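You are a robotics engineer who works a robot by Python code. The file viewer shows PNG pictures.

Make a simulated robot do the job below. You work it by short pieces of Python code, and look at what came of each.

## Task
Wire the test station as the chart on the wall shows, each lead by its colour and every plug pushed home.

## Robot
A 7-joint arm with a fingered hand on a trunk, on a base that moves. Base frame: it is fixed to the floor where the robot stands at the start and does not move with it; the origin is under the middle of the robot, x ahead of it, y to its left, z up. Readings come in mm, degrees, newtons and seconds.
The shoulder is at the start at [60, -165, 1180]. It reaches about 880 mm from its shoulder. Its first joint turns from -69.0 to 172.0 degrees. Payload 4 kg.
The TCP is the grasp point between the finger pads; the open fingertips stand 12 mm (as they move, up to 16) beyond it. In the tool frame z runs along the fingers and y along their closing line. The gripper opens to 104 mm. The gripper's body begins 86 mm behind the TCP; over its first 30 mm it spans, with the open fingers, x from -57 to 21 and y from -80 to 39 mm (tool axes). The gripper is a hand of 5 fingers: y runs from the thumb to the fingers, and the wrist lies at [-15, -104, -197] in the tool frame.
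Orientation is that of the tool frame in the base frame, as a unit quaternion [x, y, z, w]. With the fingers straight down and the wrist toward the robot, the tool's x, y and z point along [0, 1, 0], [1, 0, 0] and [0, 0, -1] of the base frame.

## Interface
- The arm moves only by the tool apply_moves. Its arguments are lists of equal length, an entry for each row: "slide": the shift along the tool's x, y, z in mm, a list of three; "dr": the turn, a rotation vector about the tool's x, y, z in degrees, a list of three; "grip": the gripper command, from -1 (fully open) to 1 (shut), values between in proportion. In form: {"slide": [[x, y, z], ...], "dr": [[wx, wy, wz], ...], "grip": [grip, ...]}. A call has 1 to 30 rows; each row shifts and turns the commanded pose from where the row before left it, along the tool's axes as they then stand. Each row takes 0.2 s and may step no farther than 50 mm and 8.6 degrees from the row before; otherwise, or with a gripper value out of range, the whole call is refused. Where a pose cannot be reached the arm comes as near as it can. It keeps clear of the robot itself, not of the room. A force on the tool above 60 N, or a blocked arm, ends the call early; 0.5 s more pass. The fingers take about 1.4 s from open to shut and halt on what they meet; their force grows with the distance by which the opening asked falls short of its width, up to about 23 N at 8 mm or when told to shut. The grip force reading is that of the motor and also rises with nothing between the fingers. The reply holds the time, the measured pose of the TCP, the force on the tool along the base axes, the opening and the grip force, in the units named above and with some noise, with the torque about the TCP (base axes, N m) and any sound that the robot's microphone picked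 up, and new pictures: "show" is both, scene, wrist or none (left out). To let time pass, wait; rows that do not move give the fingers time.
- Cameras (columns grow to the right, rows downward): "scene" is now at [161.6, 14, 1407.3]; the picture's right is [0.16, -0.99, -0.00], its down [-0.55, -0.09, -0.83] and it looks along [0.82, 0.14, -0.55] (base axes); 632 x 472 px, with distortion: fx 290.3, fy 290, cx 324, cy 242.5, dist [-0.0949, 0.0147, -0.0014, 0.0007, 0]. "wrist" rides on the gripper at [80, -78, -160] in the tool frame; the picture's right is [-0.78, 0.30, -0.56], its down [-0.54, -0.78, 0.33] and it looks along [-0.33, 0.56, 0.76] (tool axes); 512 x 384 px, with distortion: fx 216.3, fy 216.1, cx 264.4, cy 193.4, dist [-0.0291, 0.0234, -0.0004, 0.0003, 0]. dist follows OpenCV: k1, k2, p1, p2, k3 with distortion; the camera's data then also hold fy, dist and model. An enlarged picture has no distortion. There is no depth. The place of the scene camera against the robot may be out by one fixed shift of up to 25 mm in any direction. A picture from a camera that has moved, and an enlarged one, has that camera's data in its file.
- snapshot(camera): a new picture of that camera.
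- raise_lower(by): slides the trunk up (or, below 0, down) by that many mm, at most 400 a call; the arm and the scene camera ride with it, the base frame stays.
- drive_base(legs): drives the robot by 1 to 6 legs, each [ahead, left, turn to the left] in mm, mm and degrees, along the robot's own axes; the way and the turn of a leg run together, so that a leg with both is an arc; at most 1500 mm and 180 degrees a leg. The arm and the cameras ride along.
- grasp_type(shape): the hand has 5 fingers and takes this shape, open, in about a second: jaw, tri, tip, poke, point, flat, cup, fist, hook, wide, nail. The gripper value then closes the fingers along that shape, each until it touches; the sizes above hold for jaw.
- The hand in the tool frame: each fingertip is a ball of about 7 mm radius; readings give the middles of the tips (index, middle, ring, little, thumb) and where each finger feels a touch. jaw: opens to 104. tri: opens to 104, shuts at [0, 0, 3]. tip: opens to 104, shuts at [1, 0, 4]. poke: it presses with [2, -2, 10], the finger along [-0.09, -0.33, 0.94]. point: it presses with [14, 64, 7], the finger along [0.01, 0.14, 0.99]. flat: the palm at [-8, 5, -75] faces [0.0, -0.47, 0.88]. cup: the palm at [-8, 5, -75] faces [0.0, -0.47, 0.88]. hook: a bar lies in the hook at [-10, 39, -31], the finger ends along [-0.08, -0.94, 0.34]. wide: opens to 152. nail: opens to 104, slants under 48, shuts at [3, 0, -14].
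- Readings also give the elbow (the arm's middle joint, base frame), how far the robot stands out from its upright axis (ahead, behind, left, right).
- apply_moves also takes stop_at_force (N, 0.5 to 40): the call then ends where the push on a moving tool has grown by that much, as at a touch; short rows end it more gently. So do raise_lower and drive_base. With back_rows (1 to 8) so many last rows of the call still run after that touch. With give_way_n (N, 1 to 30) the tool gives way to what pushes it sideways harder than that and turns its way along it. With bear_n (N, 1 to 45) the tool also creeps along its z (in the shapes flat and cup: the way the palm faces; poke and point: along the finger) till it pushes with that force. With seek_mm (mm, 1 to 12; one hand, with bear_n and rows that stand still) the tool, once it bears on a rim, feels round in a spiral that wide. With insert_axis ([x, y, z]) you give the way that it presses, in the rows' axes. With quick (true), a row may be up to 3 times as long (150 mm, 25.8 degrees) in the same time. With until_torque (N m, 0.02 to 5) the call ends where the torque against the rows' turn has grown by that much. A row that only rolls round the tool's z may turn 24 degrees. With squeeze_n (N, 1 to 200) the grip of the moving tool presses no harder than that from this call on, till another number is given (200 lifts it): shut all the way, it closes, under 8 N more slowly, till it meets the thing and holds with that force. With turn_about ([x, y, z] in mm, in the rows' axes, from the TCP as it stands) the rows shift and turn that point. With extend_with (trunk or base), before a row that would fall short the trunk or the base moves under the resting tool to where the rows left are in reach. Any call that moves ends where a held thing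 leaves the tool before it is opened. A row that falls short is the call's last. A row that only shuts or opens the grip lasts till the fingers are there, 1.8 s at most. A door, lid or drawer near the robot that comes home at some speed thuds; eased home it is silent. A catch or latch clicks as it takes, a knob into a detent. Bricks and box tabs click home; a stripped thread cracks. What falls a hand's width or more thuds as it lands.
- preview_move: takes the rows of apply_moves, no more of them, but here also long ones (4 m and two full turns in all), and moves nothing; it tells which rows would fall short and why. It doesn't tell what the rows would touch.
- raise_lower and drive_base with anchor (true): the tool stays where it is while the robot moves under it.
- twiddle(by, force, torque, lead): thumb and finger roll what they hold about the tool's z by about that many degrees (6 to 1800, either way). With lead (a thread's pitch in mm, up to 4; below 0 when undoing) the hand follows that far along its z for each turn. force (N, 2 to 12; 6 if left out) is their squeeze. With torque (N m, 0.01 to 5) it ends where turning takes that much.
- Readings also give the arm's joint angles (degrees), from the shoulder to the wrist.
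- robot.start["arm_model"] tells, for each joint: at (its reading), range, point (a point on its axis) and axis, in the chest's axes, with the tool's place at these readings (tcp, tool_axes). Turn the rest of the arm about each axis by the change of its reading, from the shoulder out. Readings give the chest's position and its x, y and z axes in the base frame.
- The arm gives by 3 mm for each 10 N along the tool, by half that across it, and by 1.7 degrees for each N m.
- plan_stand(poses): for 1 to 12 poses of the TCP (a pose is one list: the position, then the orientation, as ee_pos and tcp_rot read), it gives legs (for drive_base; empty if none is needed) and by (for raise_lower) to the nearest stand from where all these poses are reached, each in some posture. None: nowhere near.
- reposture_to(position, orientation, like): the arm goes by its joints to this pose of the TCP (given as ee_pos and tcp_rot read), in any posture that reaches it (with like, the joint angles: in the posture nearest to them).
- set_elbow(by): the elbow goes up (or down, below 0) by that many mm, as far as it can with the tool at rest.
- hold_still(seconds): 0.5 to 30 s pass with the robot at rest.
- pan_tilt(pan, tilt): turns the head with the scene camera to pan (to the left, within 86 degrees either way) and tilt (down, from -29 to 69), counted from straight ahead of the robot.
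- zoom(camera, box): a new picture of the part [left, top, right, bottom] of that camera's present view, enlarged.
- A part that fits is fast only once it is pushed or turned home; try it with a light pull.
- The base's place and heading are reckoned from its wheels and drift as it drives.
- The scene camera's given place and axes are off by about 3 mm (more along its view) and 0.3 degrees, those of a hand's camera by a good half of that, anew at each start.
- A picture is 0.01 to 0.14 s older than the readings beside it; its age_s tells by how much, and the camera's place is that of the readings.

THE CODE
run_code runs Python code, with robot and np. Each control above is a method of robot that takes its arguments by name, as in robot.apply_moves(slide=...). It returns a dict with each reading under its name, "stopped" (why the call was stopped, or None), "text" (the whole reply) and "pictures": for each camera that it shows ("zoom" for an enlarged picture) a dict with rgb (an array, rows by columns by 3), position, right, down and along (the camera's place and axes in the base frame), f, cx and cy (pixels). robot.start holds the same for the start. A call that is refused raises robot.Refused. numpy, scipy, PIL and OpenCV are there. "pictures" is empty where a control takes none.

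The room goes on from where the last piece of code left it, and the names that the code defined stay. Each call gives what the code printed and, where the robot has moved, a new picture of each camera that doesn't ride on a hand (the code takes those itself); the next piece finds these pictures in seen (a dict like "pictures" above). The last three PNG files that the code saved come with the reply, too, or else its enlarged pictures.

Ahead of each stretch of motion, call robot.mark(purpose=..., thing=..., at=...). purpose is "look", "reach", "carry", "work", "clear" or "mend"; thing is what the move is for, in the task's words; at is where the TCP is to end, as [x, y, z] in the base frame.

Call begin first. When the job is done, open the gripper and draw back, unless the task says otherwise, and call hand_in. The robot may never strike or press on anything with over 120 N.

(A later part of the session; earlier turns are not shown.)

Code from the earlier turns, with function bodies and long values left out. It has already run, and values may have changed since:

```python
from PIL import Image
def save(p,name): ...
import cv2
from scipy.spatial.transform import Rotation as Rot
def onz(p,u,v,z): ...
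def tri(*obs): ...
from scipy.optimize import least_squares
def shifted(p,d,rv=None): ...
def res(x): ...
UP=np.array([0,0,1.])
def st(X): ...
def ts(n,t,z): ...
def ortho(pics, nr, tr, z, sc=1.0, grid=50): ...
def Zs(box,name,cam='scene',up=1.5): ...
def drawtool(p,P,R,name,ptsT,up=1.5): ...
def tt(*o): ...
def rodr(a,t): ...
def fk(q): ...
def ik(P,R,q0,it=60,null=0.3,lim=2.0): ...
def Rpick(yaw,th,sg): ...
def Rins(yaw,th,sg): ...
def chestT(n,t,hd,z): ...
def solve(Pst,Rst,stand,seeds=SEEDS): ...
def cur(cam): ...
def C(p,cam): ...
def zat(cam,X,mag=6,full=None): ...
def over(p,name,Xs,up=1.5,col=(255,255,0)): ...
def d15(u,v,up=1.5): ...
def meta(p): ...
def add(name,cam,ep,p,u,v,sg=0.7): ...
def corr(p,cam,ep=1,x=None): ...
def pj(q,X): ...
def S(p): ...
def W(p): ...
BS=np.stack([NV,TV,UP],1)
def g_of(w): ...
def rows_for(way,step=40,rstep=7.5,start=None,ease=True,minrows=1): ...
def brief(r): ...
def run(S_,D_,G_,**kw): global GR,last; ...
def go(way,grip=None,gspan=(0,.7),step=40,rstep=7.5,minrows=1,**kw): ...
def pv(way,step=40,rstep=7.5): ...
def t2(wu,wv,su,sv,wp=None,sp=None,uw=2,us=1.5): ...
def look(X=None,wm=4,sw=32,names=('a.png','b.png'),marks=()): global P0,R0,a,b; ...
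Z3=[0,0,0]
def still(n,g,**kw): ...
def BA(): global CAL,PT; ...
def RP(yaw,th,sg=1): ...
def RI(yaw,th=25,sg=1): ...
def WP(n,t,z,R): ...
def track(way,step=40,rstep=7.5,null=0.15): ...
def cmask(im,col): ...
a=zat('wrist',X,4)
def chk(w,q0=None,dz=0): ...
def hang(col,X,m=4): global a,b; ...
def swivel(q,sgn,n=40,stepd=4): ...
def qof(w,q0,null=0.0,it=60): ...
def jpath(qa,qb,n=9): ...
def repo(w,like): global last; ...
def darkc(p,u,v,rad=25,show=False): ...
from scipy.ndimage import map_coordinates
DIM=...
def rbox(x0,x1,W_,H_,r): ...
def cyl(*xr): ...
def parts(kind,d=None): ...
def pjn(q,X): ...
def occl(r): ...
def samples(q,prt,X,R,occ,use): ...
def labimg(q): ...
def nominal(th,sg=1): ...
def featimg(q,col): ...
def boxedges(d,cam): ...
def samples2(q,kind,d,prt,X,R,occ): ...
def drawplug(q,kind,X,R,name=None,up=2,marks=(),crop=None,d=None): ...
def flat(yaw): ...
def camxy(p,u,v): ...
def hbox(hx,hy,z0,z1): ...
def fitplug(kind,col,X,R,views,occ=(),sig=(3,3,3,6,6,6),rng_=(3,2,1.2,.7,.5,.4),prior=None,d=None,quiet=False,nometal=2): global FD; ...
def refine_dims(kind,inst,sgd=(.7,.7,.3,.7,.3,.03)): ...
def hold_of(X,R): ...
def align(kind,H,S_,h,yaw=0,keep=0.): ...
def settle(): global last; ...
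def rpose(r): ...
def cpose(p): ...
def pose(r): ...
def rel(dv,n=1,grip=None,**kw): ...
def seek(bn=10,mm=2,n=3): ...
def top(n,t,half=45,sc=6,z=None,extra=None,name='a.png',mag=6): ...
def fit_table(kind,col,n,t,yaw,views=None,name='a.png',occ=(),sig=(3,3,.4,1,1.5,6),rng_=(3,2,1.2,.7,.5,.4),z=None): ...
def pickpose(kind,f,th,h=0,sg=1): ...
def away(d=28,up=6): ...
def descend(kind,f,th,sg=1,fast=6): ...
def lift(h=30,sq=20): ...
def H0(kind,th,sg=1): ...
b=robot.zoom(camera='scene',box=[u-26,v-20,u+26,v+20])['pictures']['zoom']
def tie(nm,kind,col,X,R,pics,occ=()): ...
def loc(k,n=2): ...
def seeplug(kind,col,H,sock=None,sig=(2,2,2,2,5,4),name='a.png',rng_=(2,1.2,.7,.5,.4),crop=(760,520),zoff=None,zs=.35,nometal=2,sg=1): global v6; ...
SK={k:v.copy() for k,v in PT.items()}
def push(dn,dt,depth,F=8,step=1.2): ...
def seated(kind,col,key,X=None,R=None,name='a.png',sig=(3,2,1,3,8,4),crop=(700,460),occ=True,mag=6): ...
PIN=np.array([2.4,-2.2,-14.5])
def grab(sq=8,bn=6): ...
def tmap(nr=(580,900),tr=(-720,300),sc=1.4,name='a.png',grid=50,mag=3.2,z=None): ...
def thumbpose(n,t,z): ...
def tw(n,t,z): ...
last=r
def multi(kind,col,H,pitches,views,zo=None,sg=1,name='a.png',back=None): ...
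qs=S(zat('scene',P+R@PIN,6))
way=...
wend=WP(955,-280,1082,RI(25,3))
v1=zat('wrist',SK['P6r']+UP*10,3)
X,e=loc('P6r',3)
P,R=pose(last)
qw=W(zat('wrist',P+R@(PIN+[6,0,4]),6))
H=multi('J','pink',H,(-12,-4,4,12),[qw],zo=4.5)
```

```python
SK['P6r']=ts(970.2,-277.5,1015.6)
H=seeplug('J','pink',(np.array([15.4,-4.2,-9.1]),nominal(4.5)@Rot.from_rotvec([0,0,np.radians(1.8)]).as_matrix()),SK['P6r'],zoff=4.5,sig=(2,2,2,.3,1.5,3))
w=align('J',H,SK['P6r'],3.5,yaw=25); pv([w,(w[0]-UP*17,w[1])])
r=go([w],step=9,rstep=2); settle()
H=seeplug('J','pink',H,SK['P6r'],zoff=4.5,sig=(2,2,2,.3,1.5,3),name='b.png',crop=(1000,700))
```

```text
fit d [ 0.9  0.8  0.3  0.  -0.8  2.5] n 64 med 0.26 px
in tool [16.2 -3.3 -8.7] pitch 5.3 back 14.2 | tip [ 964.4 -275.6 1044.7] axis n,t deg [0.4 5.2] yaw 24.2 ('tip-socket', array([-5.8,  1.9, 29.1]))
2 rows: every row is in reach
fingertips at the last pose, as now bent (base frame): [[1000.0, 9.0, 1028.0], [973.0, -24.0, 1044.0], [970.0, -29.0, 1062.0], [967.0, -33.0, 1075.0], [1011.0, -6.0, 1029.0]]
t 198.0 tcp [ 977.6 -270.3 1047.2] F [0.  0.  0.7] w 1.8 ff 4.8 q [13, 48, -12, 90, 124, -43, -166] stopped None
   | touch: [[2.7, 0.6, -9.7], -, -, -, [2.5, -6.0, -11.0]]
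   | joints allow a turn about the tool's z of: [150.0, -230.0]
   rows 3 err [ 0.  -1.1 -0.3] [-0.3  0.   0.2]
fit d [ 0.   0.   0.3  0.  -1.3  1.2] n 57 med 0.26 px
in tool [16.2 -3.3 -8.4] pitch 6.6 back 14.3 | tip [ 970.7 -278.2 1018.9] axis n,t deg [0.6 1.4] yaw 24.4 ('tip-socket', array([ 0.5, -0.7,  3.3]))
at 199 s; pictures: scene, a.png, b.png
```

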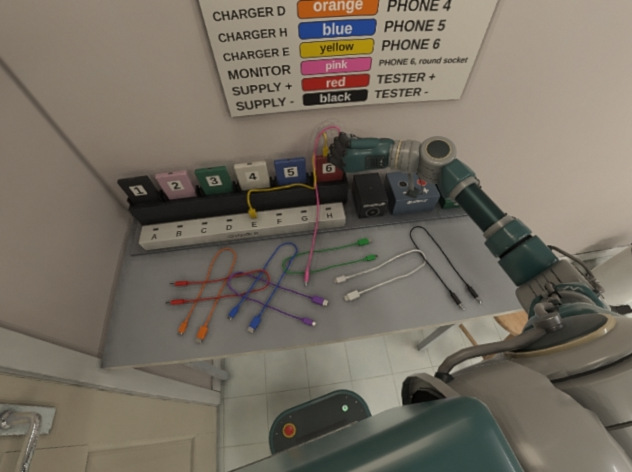

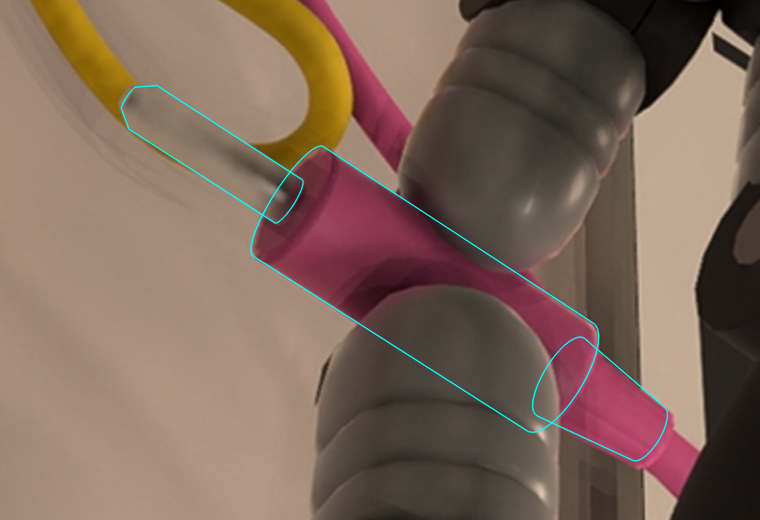

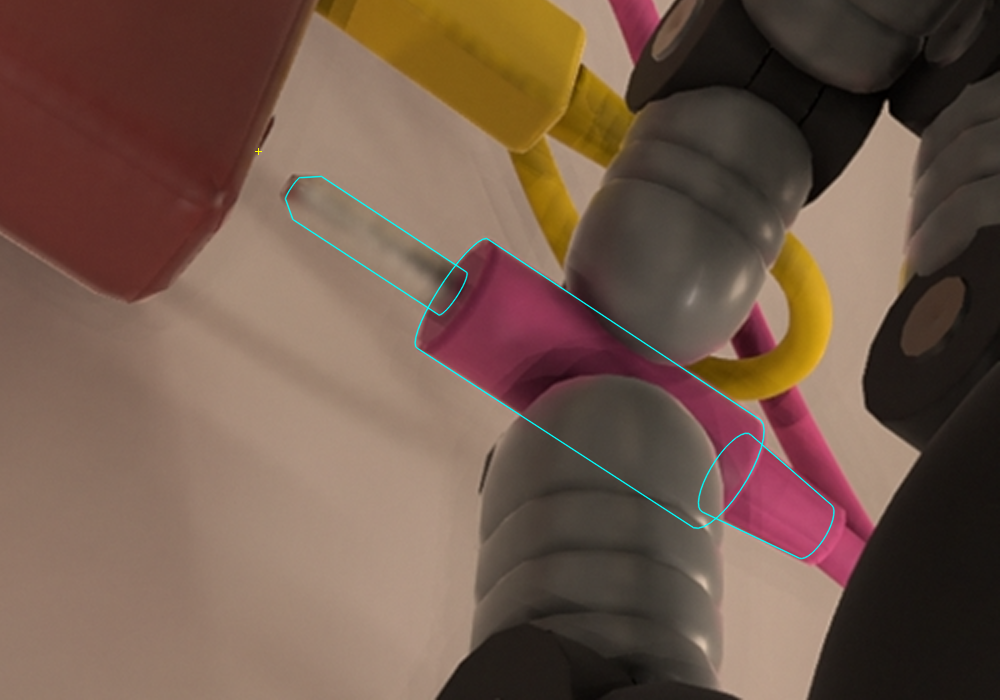

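```python
robot.mark(purpose='work',thing='pink lead, plug into phone 6 round socket',at=(pose(last)[0]-UP*16).tolist())
r=push(-.5,.7,17,3.2,1.4); settle(); brief(last)
H2=seeplug('J','pink',H,SK['P6r'],zoff=4.5,sig=(3,2,2,.3,2,3),crop=(1000,700),nometal=99,rng_=(3,2,1.2,.7,.5,.4))
```

```text
t 201.2 tcp [ 975.8 -269.1 1040.6] F [-0.4 -0.5 -0.2] w 2.5 ff 5.0 q [12, 45, -10, 90, 120, -45, -165] stopped stopped in row 8: the force on the tool changed by as much as was asked; the commanded pose now lies on the row's line, as far along as the tool got
   | touch: [[3.1, 0.8, -10.2], -, -, -, [1.3, -5.7, -11.5]]
   | joints allow a turn about the tool's z of: [150.0, -230.0]
   | stopped in row 8: the force on the tool changed by as much as was asked; the commanded pose now lies on the row's line, as far along as the tool got
t 201.9 tcp [ 976.  -269.7 1040.9] F [-0.7 -0.6  0.7] w 2.5 ff 4.9 q [12, 45, -10, 90, 120, -45, -165] stopped None
   | mean force: [-0.23, -0.44, 0.04]
   | touch: [[4.6, 2.2, -9.8], -, -, -, [1.1, -6.2, -10.5]]
fit d [-1.8 -0.5  0.3 -0.  -1.1 -2.8] n 32 med 0.25 px
in tool [14.4 -4.  -8.3] pitch 7.7 back 12.7 | tip [ 970.1 -278.6 1014.3] axis n,t deg [ 2.9 -0.8] yaw 24.4 ('tip-socket', array([-0.1, -1.1, -1.3]))
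at 203 s; pictures: scene, a.png
```

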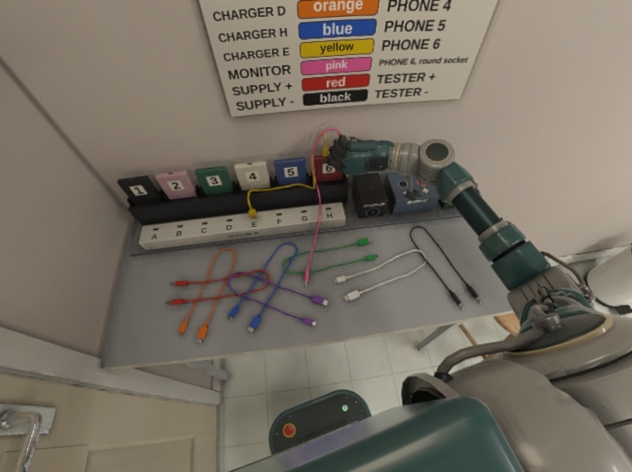

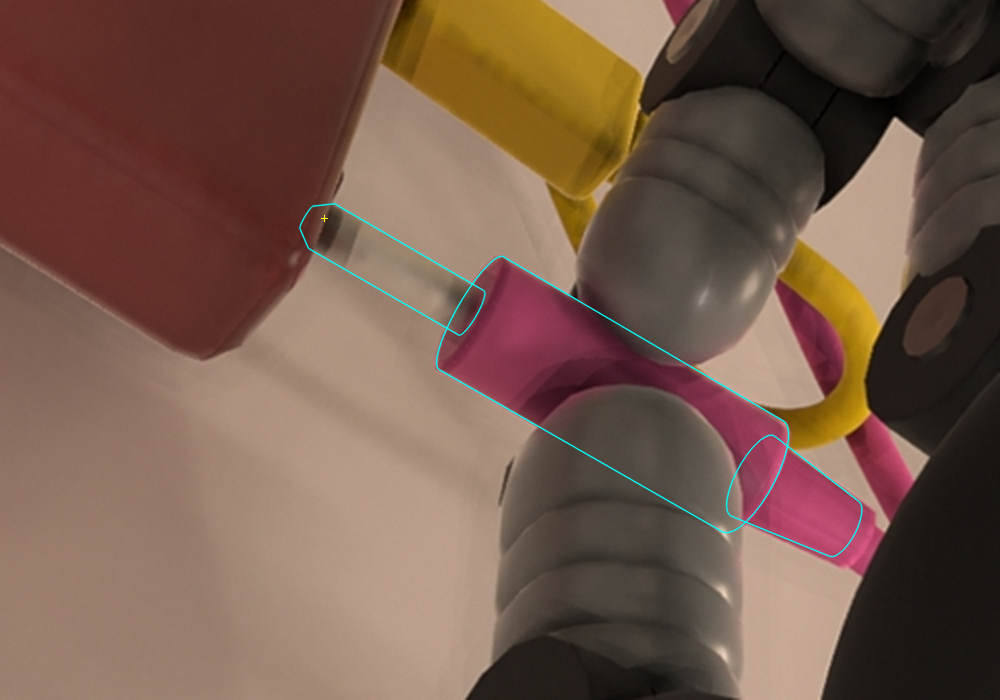

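```python
r=rel((-1.1,.9,1.8),3); settle()
H2=seeplug('J','pink',H2,SK['P6r'],zoff=4.5,sig=(3,2,2,.3,2,3),crop=(1000,700),nometal=99)
def closeup(X,name='b.png',half=(60,45),up=8,gain=1.5,marks=()):
    q=W(zat('wrist',X,6)); u,v=np.round(pj(q,X)).astype(int); im=over(q,None,marks,up)
    im=im[max(v-half[1],0)*up:(v+half[1])*up,max(u-half[0],0)*up:(u+half[0])*up]; Image.fromarray(np.clip(im*gain,0,255).astype(np.uint8)).save(name)
ring=[SK['P6r']+ts(2.85*np.cos(x),2.85*np.sin(x),0) for x in np.linspace(0,2*np.pi,13)]
closeup(SK['P6r'],marks=ring+[SK['P6r']])
```

```text
t 206.7 tcp [ 976.7 -269.1 1043.5] F [-0.2 -0.6  0.2] w 2.8 ff 5.4 q [12, 45, -10, 90, 120, -45, -165] stopped None
   | touch: [[2.1, 1.5, -10.4], -, -, -, [1.1, -6.0, -10.9]]
   | joints allow a turn about the tool's z of: [150.0, -230.0]
fit d [ 0.3  0.   0.2  0.  -1.1 -0.3] n 31 med 0.34 px
in tool [14.7 -3.9 -8.1] pitch 8.8 back 13.0 | tip [ 971.2 -277.7 1016.7] axis n,t deg [ 3.9 -0.5] yaw 24.4 ('tip-socket', array([ 1. , -0.2,  1.1]))
at 209 s; pictures: scene, a.png, b.png
```

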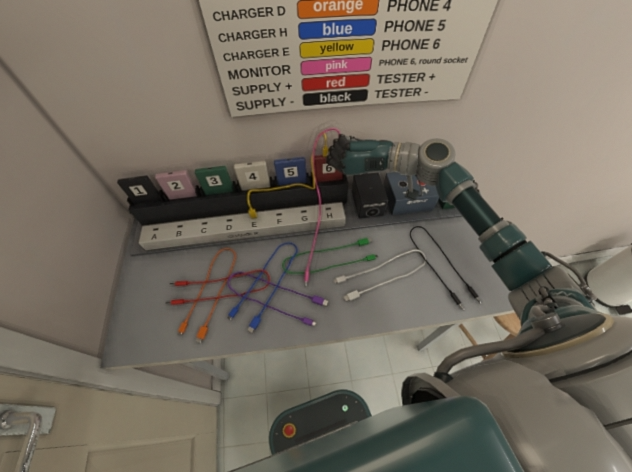

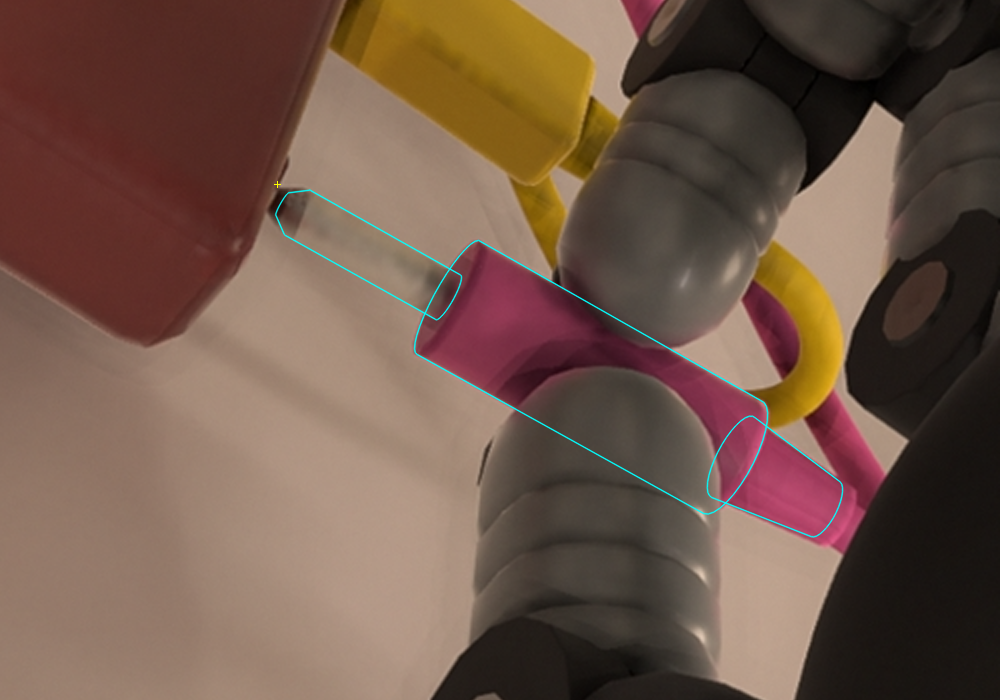

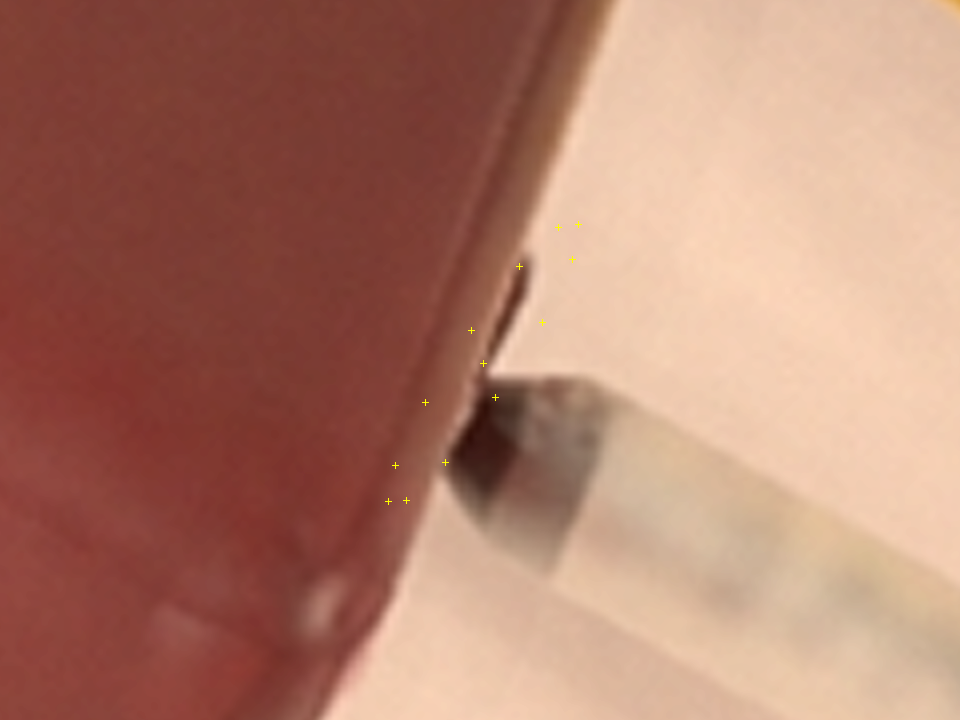

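```python
DIM['J']['l']=13.9
r=rel((-1.2,1.0,0),2); settle()
H2=seeplug('J','pink',H2,SK['P6r'],zoff=4.5,sig=(3,2,2,.3,2,3),crop=(700,500),nometal=99)
ring=[SK['P6r']+ts(2.0*np.cos(x),2.0*np.sin(x),0) for x in np.linspace(0,2*np.pi,13)]
closeup(SK['P6r'],marks=ring+[SK['P6r']],up=6)
```

```text
t 209.8 tcp [ 974.2 -268.1 1043.2] F [-0.   0.9 -0.3] w 2.8 ff 5.3 q [12, 45, -10, 91, 120, -44, -165] stopped None
   | touch: [[3.2, 2.2, -9.8], -, -, -, [1.6, -6.4, -11.6]]
   | joints allow a turn about the tool's z of: [150.0, -230.0]
fit d [ 0.1  0.   0.2  0.  -0.7  0.4] n 31 med 0.32 px
in tool [14.7 -3.9 -7.9] pitch 9.5 back 13.1 | tip [ 969.1 -276.6 1015.7] axis n,t deg [4.3 0.2] yaw 24.4 ('tip-socket', array([-1.1,  0.9,  0.1]))
at 211 s; pictures: scene, a.png, b.png
```

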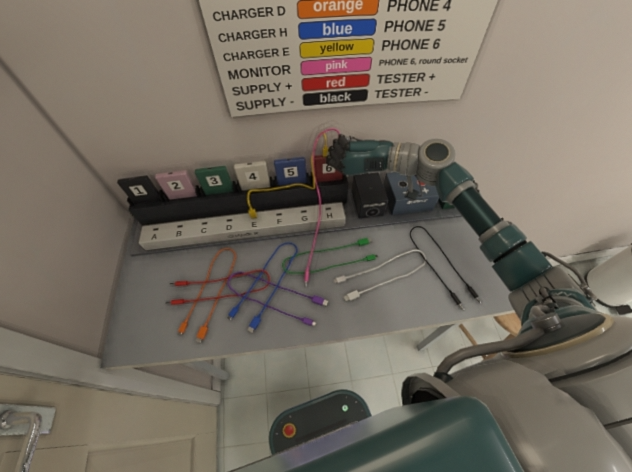

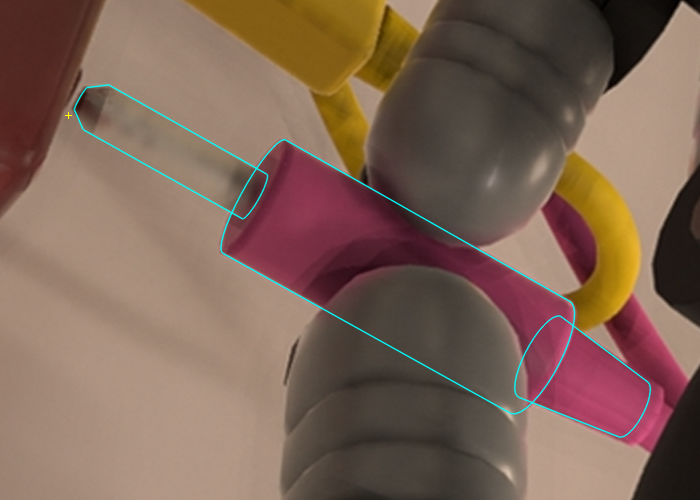

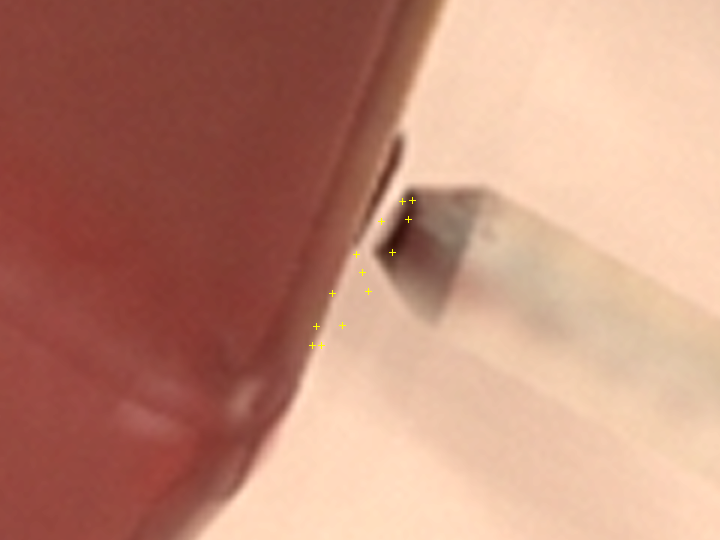

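```python
R_=rpose(last)[1]; rows=[R_.T@(-UP*1.3)]*11
r=run(rows,[Z3]*11,[1]*11,stop_at_force=4,squeeze_n=7); settle(); brief(last)
H2=seeplug('J','pink',H2,SK['P6r'],zoff=4.5,sig=(3,2,2,.3,2,3),crop=(900,600),nometal=99,rng_=(3,2,1.2,.7,.5,.4))
closeup(SK['P6r'],up=6)
```

```text
t 212.6 tcp [ 974.  -267.5 1038.3] F [ 0.6 -0.3  1.8] w 1.3 ff 7.2 q [12, 44, -10, 90, 120, -45, -165] stopped stopped in row 7: the force on the tool changed by as much as was asked; the commanded pose now lies on the row's line, as far along as the tool got
   | touch: [[1.4, 2.3, -9.4], -, -, -, [1.0, -6.5, -8.9]]
   | joints allow a turn about the tool's z of: [150.0, -230.0]
   | stopped in row 7: the force on the tool changed by as much as was asked; the commanded pose now lies on the row's line, as far along as the tool got
t 213.3 tcp [ 974.  -267.6 1038.3] F [ 0.1 -0.5  1. ] w 1.3 ff 7.7 q [12, 44, -10, 90, 120, -45, -165] stopped None
   | mean force: [-0.46, -0.58, 0.8]
   | touch: [[2.2, 2.5, -9.4], -, -, -, [0.5, -5.9, -8.0]]
fit d [-0.6 -0.9  0.2  0.  -0.8 -3.7] n 29 med 0.46 px
in tool [14.2 -4.8 -7.8] pitch 10.2 back 12.8 | tip [ 969.8 -277.5 1011.6] axis n,t deg [ 6.5 -2.9] yaw 24.1 ('tip-socket', array([-0.4,  0. , -4. ]))
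at 215 s; pictures: scene, a.png, b.png
```

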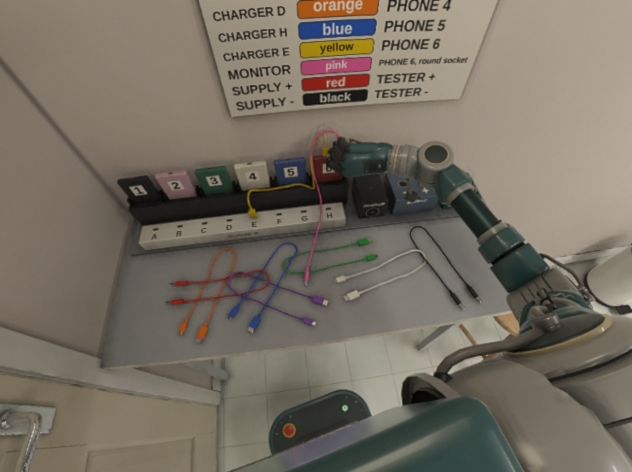

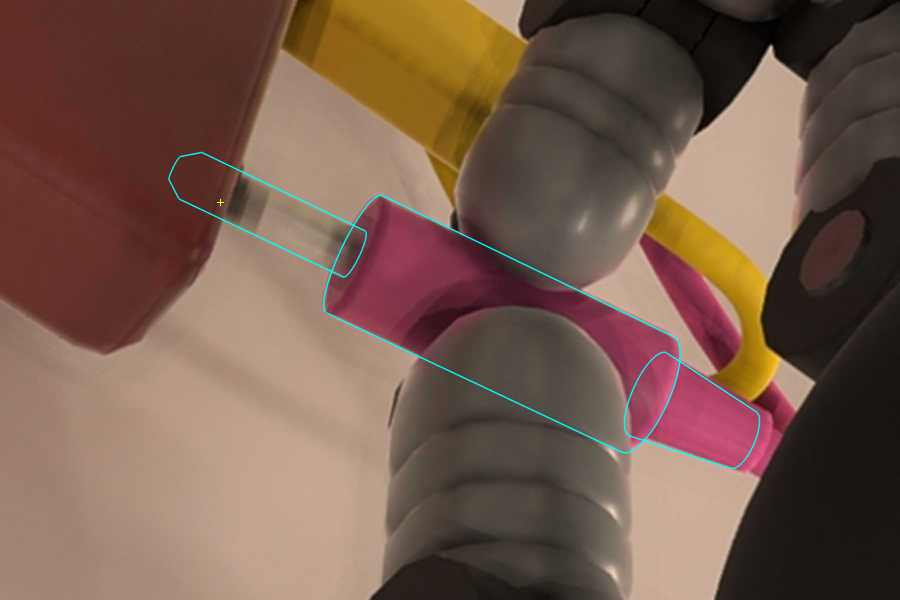

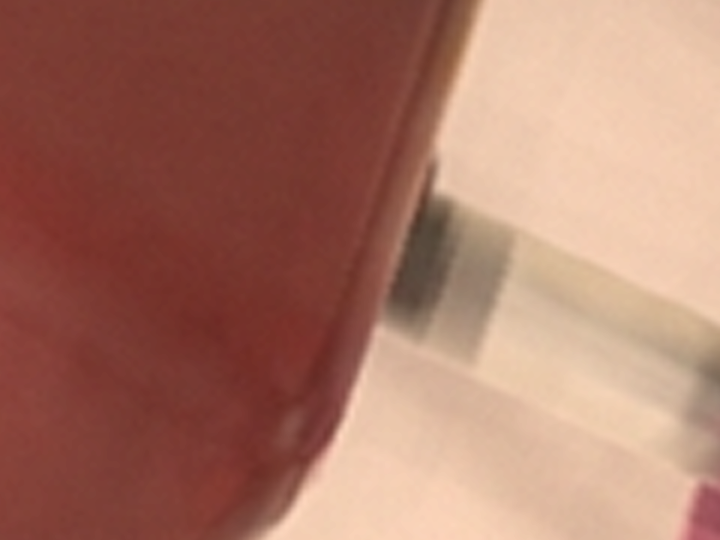

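```python
P0,R0=pose(last); X,R=P0+R0@H2[0],R0@H2[1]
r=still(1,g_of(14)); r=rel((3.5,1.2,17),3); settle()
def stand(kind,col,key,X,R,name='a.png',crop=(900,600),depth=None):
    """plug standing in its socket: its axis passes through the socket's middle"""
    S_=SK[key]; q=W(zat('wrist',X-R[:,0]*10,6))
    def pr(X,R):
        c=X+R[:,0]*((S_[2]-X[2])/R[2,0])-S_; v=S_-q['position']; v[2]=0; v/=np.linalg.norm(v); return np.array([c@v/.1])
    X,R=fitplug(kind,col,X,R,[q],occl(last),sig=(3,3,3,2 if kind in'AC' else .3,5,5),nometal=99,prior=pr,rng_=(4,3,2,1.2,.7,.5,.4))
    P0,R0=pose(last); nk=X-R[:,0]*(DIM[kind]['L']+6.3)
    print(key,'front-socket',st(X-S_),'axis n,t deg',(BS.T@R)[:2,0]*57.3,'| neck-socket',st(nk-S_),'neck-pin',st(nk-(P0+R0@PIN)),'in tool',R0.T@(nk-(P0+R0@PIN)))
    drawplug(q,kind,X,R,name,crop=crop,marks=[S_,P0+R0@PIN]); return X,R
X,R=stand('J','pink','P6r',X,R)
save(zat('scene',SK['P6r']+UP*20,6),'b.png')
```

```text
t 218.2 tcp [ 974.1 -267.4 1038.1] F [0.5 0.1 0.3] w 14.2 ff 0.0 q [12, 44, -10, 90, 120, -45, -165] stopped None
   | mean force: [0.24, -0.07, 0.71]
   | joints allow a turn about the tool's z of: [150.0, -230.0]
t 219.3 tcp [ 978.  -267.2 1054.3] F [ 0.2  0.  -0.4] w 14.3 ff 0.0 q [13, 46, -10, 91, 119, -44, -162] stopped None
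   | joints allow a turn about the tool's z of: [150.0, -230.0]
fit d [ 0.4 -1.   1.4 -0.   3.5  0.6] n 79 med 0.33 px
P6r front-socket [-0.2  0.4  9.9] axis n,t deg [ 3.1 -3.9] | neck-socket [-1.8  2.5 39.8] neck-pin [2.7 0.6 2.2] in tool [-2.4 -0.7  2.5]
at 220 s; pictures: scene, a.png, b.png
```

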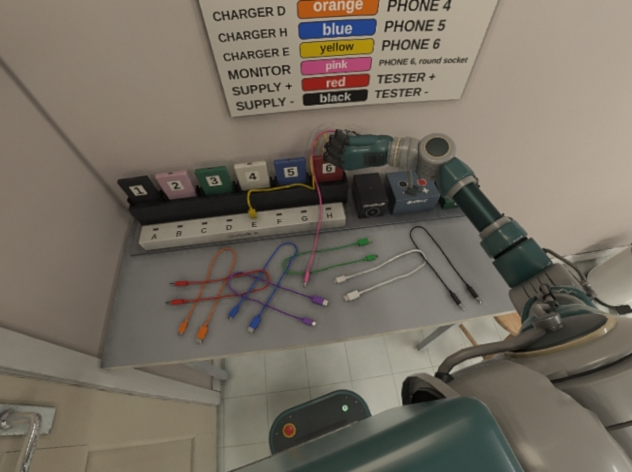

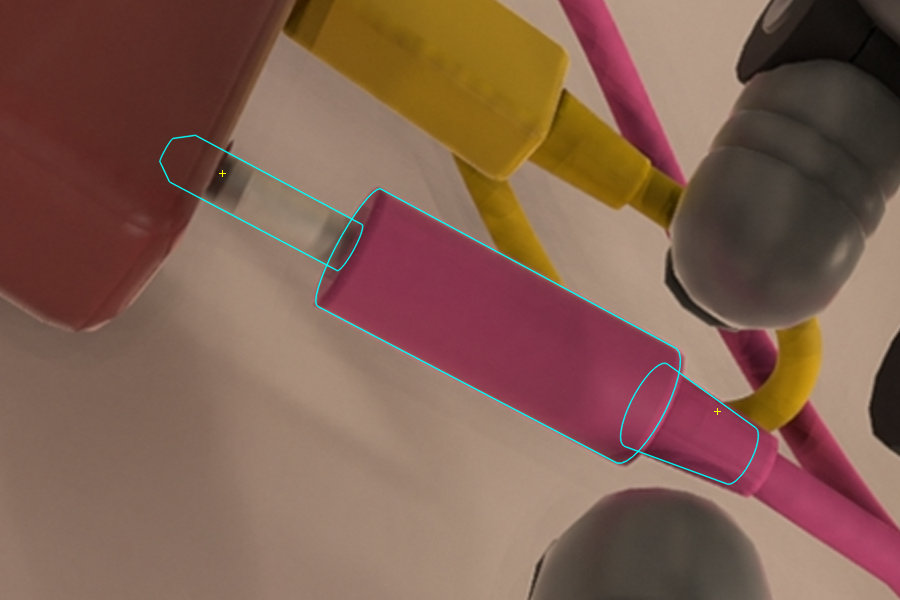

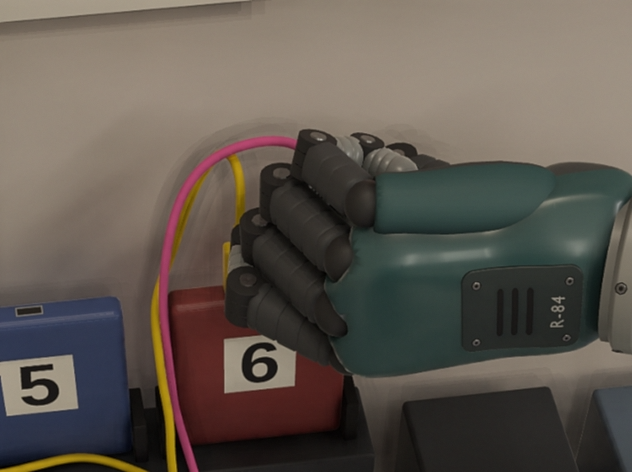

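```python
r=rel((2.4,0.3,2.8),2); r=still(2,1.0,squeeze_n=12); r=rel((1.8,-2.6,0),2); settle(); brief(last); print(last['fingertips'])
X,R=stand('J','pink','P6r',X,R)
```

```text
t 220.6 tcp [ 978.9 -265.4 1057.9] F [ 0.1 -0.4  0.5] w 14.3 ff 0.0 q [14, 46, -10, 91, 119, -44, -162] stopped None
   | joints allow a turn about the tool's z of: [150.0, -230.0]
t 222.3 tcp [ 978.9 -265.1 1058.1] F [0.3 1.  1.5] w 0.3 ff 11.9 q [14, 46, -10, 91, 119, -44, -162] stopped None
   | mean force: [-0.03, 0.08, 0.15]
   | touch: [[6.3, 1.1, -16.5], -, -, -, [3.3, -4.5, -18.3]]
   | joints allow a turn about the tool's z of: [150.0, -230.0]
t 223.2 tcp [ 982.5 -270.1 1056.6] F [-0.1  1.5 -0.3] w 0.3 ff 5.4 q [14, 46, -10, 90, 119, -45, -162] stopped None
   | joints allow a turn about the tool's z of: [150.0, -230.0]
t 223.7 tcp [ 982.6 -270.1 1056.7] F [ 0.7  0.3 -0.3] w 0.3 ff 5.4 q [14, 46, -10, 90, 119, -45, -162] stopped None
   | mean force: [0.08, 0.47, 0.55]
[[5.2, 1.9, -14.0], [-8.9, -2.6, -58.2], [-24.5, -3.7, -64.4], [-37.1, -6.5, -69.8], [2.2, -7.7, -16.0]]
fit d [ 0.1 -0.3 -0.9 -0.  -5.7  0.9] n 60 med 0.21 px
P6r front-socket [-0.9 -0.2  9.8] axis n,t deg [ 7.8 -0.6] | neck-socket [-5.   0.1 39.6] neck-pin [-5.1  1.  -0.7] in tool [ 0.9  3.1 -4.1]
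at 224 s; pictures: scene, a.png
```

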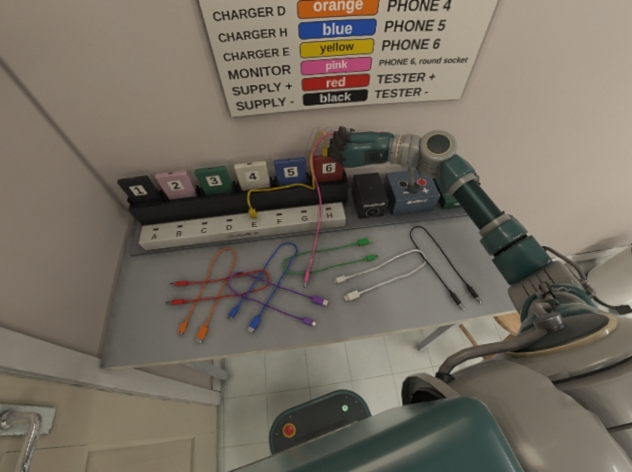

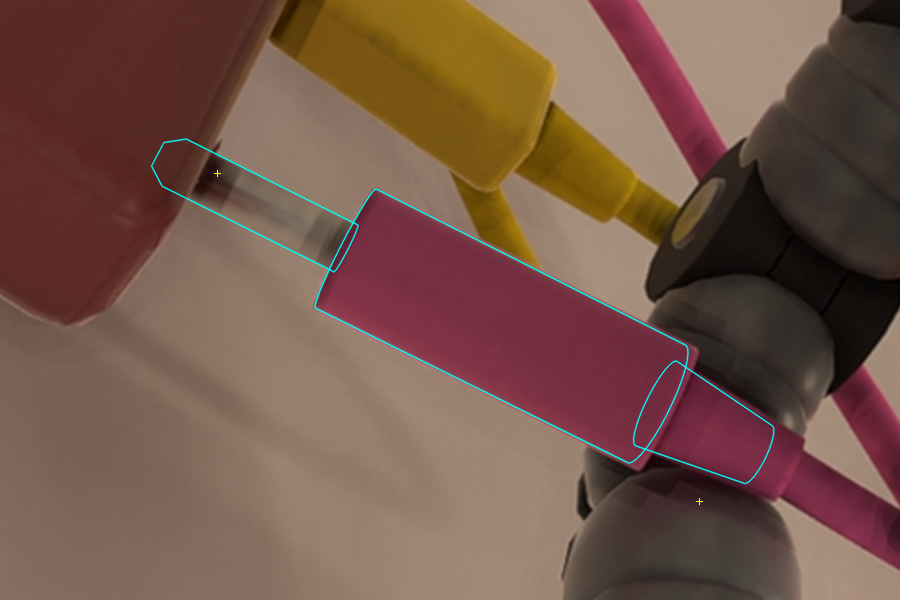

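```python
_s2=samples2
def samples2(q,kind,d,prt,X,R,occ):
    M,N,U,ID,ppm=_s2(q,kind,d,prt,X,R,occ)
    if kind not in'BJ' or len(M)==0: return M,N,U,ID,ppm
    M,N,U,ID=map(list,(M,N,U,ID)); cam=R.T@(q['position']-X); a0=np.arctan2(cam[2],cam[1]); r=d['W']/2
    for x,vis in((0,cam[0]),(-d['L'],-d['L']-cam[0])):
        if vis/np.linalg.norm(cam)<0.07: continue
        for t in a0+np.radians(np.r_[-62:63:6]):
            m=np.array([x,r*np.cos(t),r*np.sin(t)]); m2=np.array([x,r*np.cos(t+.01),r*np.sin(t+.01)]); uv=pjn(q,np.array([m,m2])@R.T+X); e=uv[1]-uv[0]; p=uv[0]
            if any(np.linalg.norm(pjn(q,c[None])[0]-p)<rr*q['f']/((c-q['position'])@q['along']) for c,rr in occ): continue
            M.append(m); N.append(np.array([e[1],-e[0]])/np.linalg.norm(e)); U.append(p); ID.append(3)
    return np.array(M),np.array(N),np.array(U),np.array(ID),ppm
def fitplug(kind,col,X,R,views,occ=(),sig=(3,3,3,6,6,6),rng_=(3,2,1.2,.7,.5,.4),prior=None,d=None,quiet=False,nometal=2):
    d=d or DIM[kind]; prt=parts(kind,d); X0,R0_=X.copy(),R.copy(); x=np.zeros(6); sig=np.array(sig,float)
    fe=[(featimg(q,col)[0],cv2.GaussianBlur(np.asarray(q['rgb']).astype(np.float32),(0,0),0.7)) for q in views]
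    ps=lambda x:(X0+R0_@x[:3],R0_@Rot.from_rotvec(np.radians(x[3:])).as_matrix())
    global FD
    for it,rg in enumerate(rng_):
        X,R=ps(x); data=[]
        for q,(F,I) in zip(views,fe):
            M,N,U,ID,ppm=samples2(q,kind,d,prt,X,R,occ)
            if len(M)==0: continue
            k=max(rg*ppm,1.5); t=np.arange(-k-3,k+3.01,.125); pp=U[:,None,:]+t[None,:,None]*N[:,None,:]; co=[pp[...,1],pp[...,0]]
            pf=map_coordinates(F,co,order=1,mode='nearest'); pi_=np.stack([map_coordinates(I[...,c],co,order=1,mode='nearest') for c in range(3)],-1)
            gi=np.linalg.norm(pi_[:,8:]-pi_[:,:-8],axis=2)/3; tt_=t[4:-4]; lum=(ID==1)|(ID==3)
            g=np.where(lum[:,None],gi*np.where(ID==3,3,1)[:,None],pf[:,:-8]-pf[:,8:]); i=np.argmax(g*np.exp(-.5*(tt_/k)**2)*(np.abs(tt_)<=k),1); gm=g[np.arange(len(i)),i]
            i=np.argmax(gi*(np.abs(tt_[None,:]-tt_[i][:,None])<=np.where(lum,.3,1.8)[:,None]),1)
            w=np.clip(gm/6,0,1)*(gm>1.5)*np.where(ID==2,.35,1)*np.where(ID==1,it>=nometal,1)*np.where(ID==3,rg<.8,1)
            data.append((q,M,N,U+tt_[i][:,None]*N,w,ID))
        npr=len(prior(X,R)) if prior else 0
        def res(x):
            X,R=ps(x); o=[x/sig]
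            if prior: o.append(prior(X,R))
            for q,M,N,E,w,ID in data: o.append(w*np.sum((pjn(q,M@R.T+X)-E)*N,1)/(.8+rg))
            return np.concatenate(o)
        def loss(z):
            rho=np.stack([np.log1p(z),1/(1+z),-1/(1+z)**2]); n=6+npr; rho[:,:n]=np.stack([z[:n],np.ones(n),np.zeros(n)]); return rho
        f=least_squares(res,x,loss=loss,x_scale=sig); x=f.x
    FD=data; rr=f.fun[6+npr:]; rr=rr[rr!=0]
    if not quiet: print('fit d',np.round(x,1),'n',len(rr),'med %.2f px'%((.8+rg)*np.median(np.abs(rr))))
    return ps(x)
_dp=drawplug
def drawplug(q,kind,X,R,name=None,up=2,marks=(),crop=None,d=None):
    if kind in'BJ':
        dd=DIM[kind]; cam=R.T@(q['position']-X); a0=np.arctan2(cam[2],cam[1]); x=0 if cam[0]>0 else -dd['L']
        marks=list(marks); extra=[X+R@np.array([x,dd['W']/2*np.cos(t),dd['W']/2*np.sin(t)]) for t in a0+np.radians([-35,0,35])]; marks+=extra
    return _dp(q,kind,X,R,name,up,marks,crop,d)
r=still(1,g_of(14)); settle()
v=np.array([.62,.79]); Rg=Rot.from_rotvec(ts(-v[1],v[0],0)*np.radians(-8)).as_matrix()@R
X,R=stand('J','pink','P6r',X,Rg); X,R=stand('J','pink','P6r',X,R)
```

```text
t 224.9 tcp [ 982.4 -270.2 1056.6] F [-0.1  0.5 -0.1] w 15.4 ff 0.0 q [14, 46, -10, 90, 119, -45, -162] stopped None
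   | mean force: [0.14, 0.2, 0.18]
   | joints allow a turn about the tool's z of: [150.0, -230.0]
fit d [-0.5 -0.6 -0.3  0.   4.9 -0.4] n 87 med 0.38 px
P6r front-socket [-1.  -1.  10.2] axis n,t deg [8.5 3.3] | neck-socket [-5.5 -2.7 39.9] neck-pin [-5.5 -1.8 -0.3] in tool [ 0.8  0.8 -5.7]
fit d [ 0.   0.   0.1  0.   0.3 -0.2] n 88 med 0.36 px
P6r front-socket [-0.9 -0.9 10.2] axis n,t deg [8.3 3. ] | neck-socket [-5.3 -2.5 39.9] neck-pin [-5.3 -1.6 -0.3] in tool [ 0.8  0.9 -5.5]
at 226 s; pictures: scene, a.png
```

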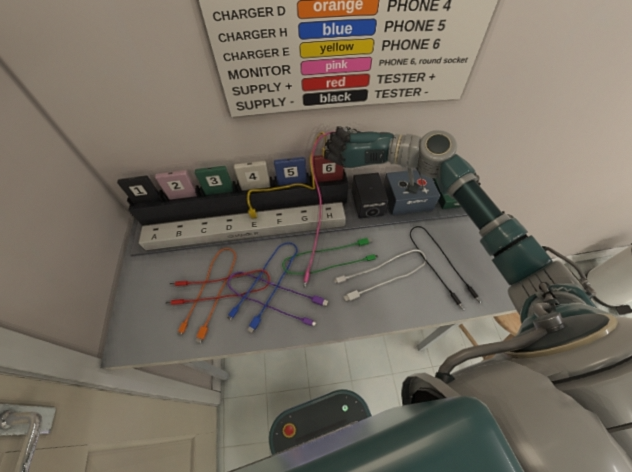

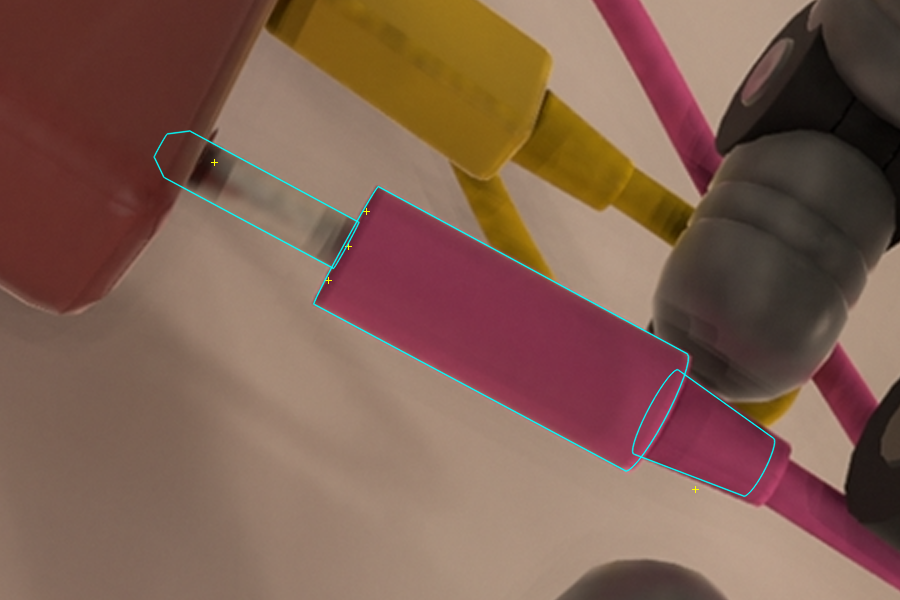

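```python
r=rel((-7.2,-1.9,0),3); settle(); X,R=stand('J','pink','P6r',X,R,name='b.png')
r=still(2,1.0,squeeze_n=4); r=still(2,1.0); settle(); brief(last); print(last['fingertips'])
X,R=stand('J','pink','P6r',X,R)
```

```text
t 226.5 tcp [ 974.4 -271.2 1057.1] F [-0.8  0.  -0.5] w 15.4 ff 0.1 q [12, 46, -9, 92, 119, -45, -162] stopped None
   | joints allow a turn about the tool's z of: [150.0, -230.0]
fit d [-0.1  0.8 -0.1 -0.   1.7 -0.3] n 86 med 0.45 px
P6r front-socket [-1.4 -0.3 10.3] axis n,t deg [6.9 2. ] | neck-socket [-5.  -1.3 40.1] neck-pin [ 2.8  0.6 -0.8] in tool [ 0.5 -0.6  2.8]
t 228.5 tcp [ 974.6 -270.9 1057.3] F [0.  0.1 0.8] w 3.6 ff 3.9 q [12, 46, -9, 92, 119, -45, -162] stopped None
   | mean force: [0.0, 0.03, -0.04]
   | touch: [[4.6, 0.9, -13.8], -, -, -, [1.9, -3.9, -15.3]]
   | joints allow a turn about the tool's z of: [150.0, -230.0]
t 229.1 tcp [ 974.6 -271.  1057.3] F [ 0.5 -0.5  0. ] w 3.6 ff 4.3 q [12, 46, -9, 92, 119, -45, -162] stopped None
   | mean force: [0.18, -0.08, -0.19]
   | touch: [[4.7, 1.6, -13.6], -, -, -, [1.8, -4.2, -15.6]]
   | joints allow a turn about the tool's z of: [150.0, -230.0]
t 229.6 tcp [ 974.6 -271.  1057.3] F [-0.2  0.1  0.5] w 3.6 ff 4.3 q [12, 46, -9, 92, 119, -45, -162] stopped None
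   | mean force: [-0.25, -0.19, 0.29]
   | touch: [[5.4, 0.9, -14.3], -, -, -, [2.3, -3.8, -14.8]]
[[3.8, 6.7, -13.4], [-9.0, -2.9, -54.9], [-24.5, -4.5, -61.4], [-36.0, -5.8, -68.2], [3.4, -10.8, -16.2]]
fit d [-0.3  0.3  0.2 -0.   1.1 -1.5] n 68 med 0.30 px
P6r front-socket [-1.4  0.1 10.5] axis n,t deg [6.6 0.2] | neck-socket [-4.8 -0.  40.4] neck-pin [ 3.1  1.8 -0.5] in tool [0.1 0.4 3.6]
at 230 s; pictures: scene, b.png, a.png
```

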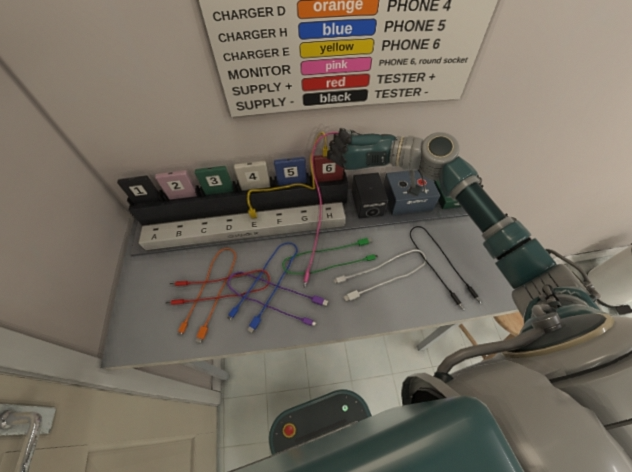

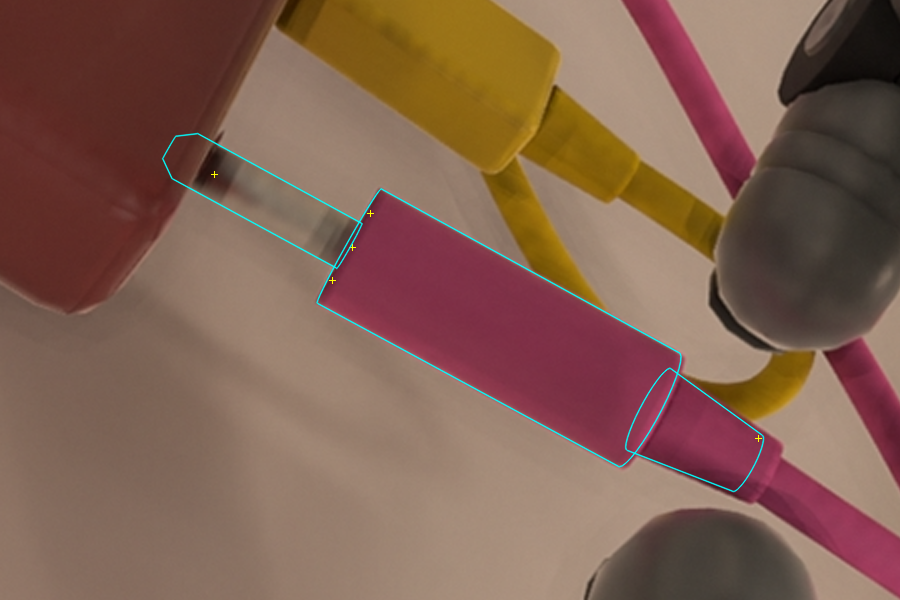

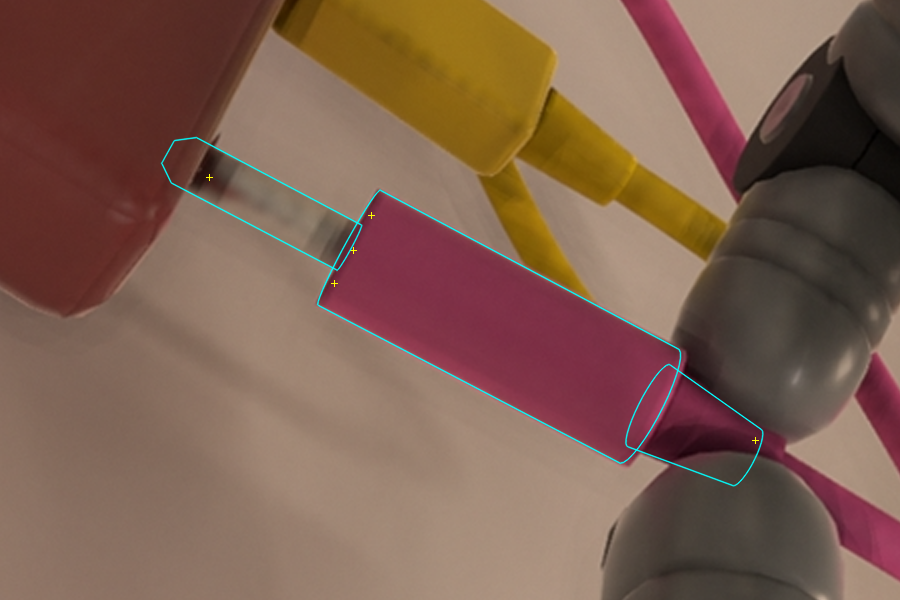

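```python
r=rel((6.8,1.2,-1.0),5,squeeze_n=6); settle(); brief(last); print(last['fingertips'])
X,R=stand('J','pink','P6r',X,Rot.from_rotvec(ts(0,1,0)*np.radians(7)).as_matrix()@R); P0,R0=pose(last); print('pin-socket',st(P0+R0@PIN-SK['P6r']))
```

```text
t 230.9 tcp [ 979.7 -270.1 1056.9] F [-0.1 -0.4  2.2] w 2.3 ff 6.0 q [14, 45, -9, 90, 119, -45, -162] stopped None
   | touch: [[6.2, 1.1, -13.7], -, -, -, [1.8, -3.3, -14.8]]
   | joints allow a turn about the tool's z of: [150.0, -230.0]
t 231.4 tcp [ 979.7 -269.9 1056.8] F [-0.1  0.6  2.1] w 2.3 ff 5.5 q [14, 45, -9, 90, 119, -45, -162] stopped None
   | mean force: [-0.44, 0.3, 2.77]
   | touch: [[5.4, 2.8, -14.1], -, -, -, [2.2, -3.8, -14.9]]
[[3.6, 5.9, -13.6], [-7.8, -2.6, -58.3], [-25.5, -4.3, -65.4], [-37.0, -6.3, -69.9], [1.8, -10.0, -15.9]]
fit d [ 0.2 -0.3  0.6  0.  -2.   0.6] n 88 med 0.43 px
P6r front-socket [-0.7  0.1 10.3] axis n,t deg [1.1 1.6] | neck-socket [-1.2 -0.8 40.3] neck-pin [ 1.5 -0.  -0.1] in tool [ 0.  -0.7  1.4]
pin-socket [-2.8 -0.8 40.4]
at 231 s; pictures: scene, a.png
```

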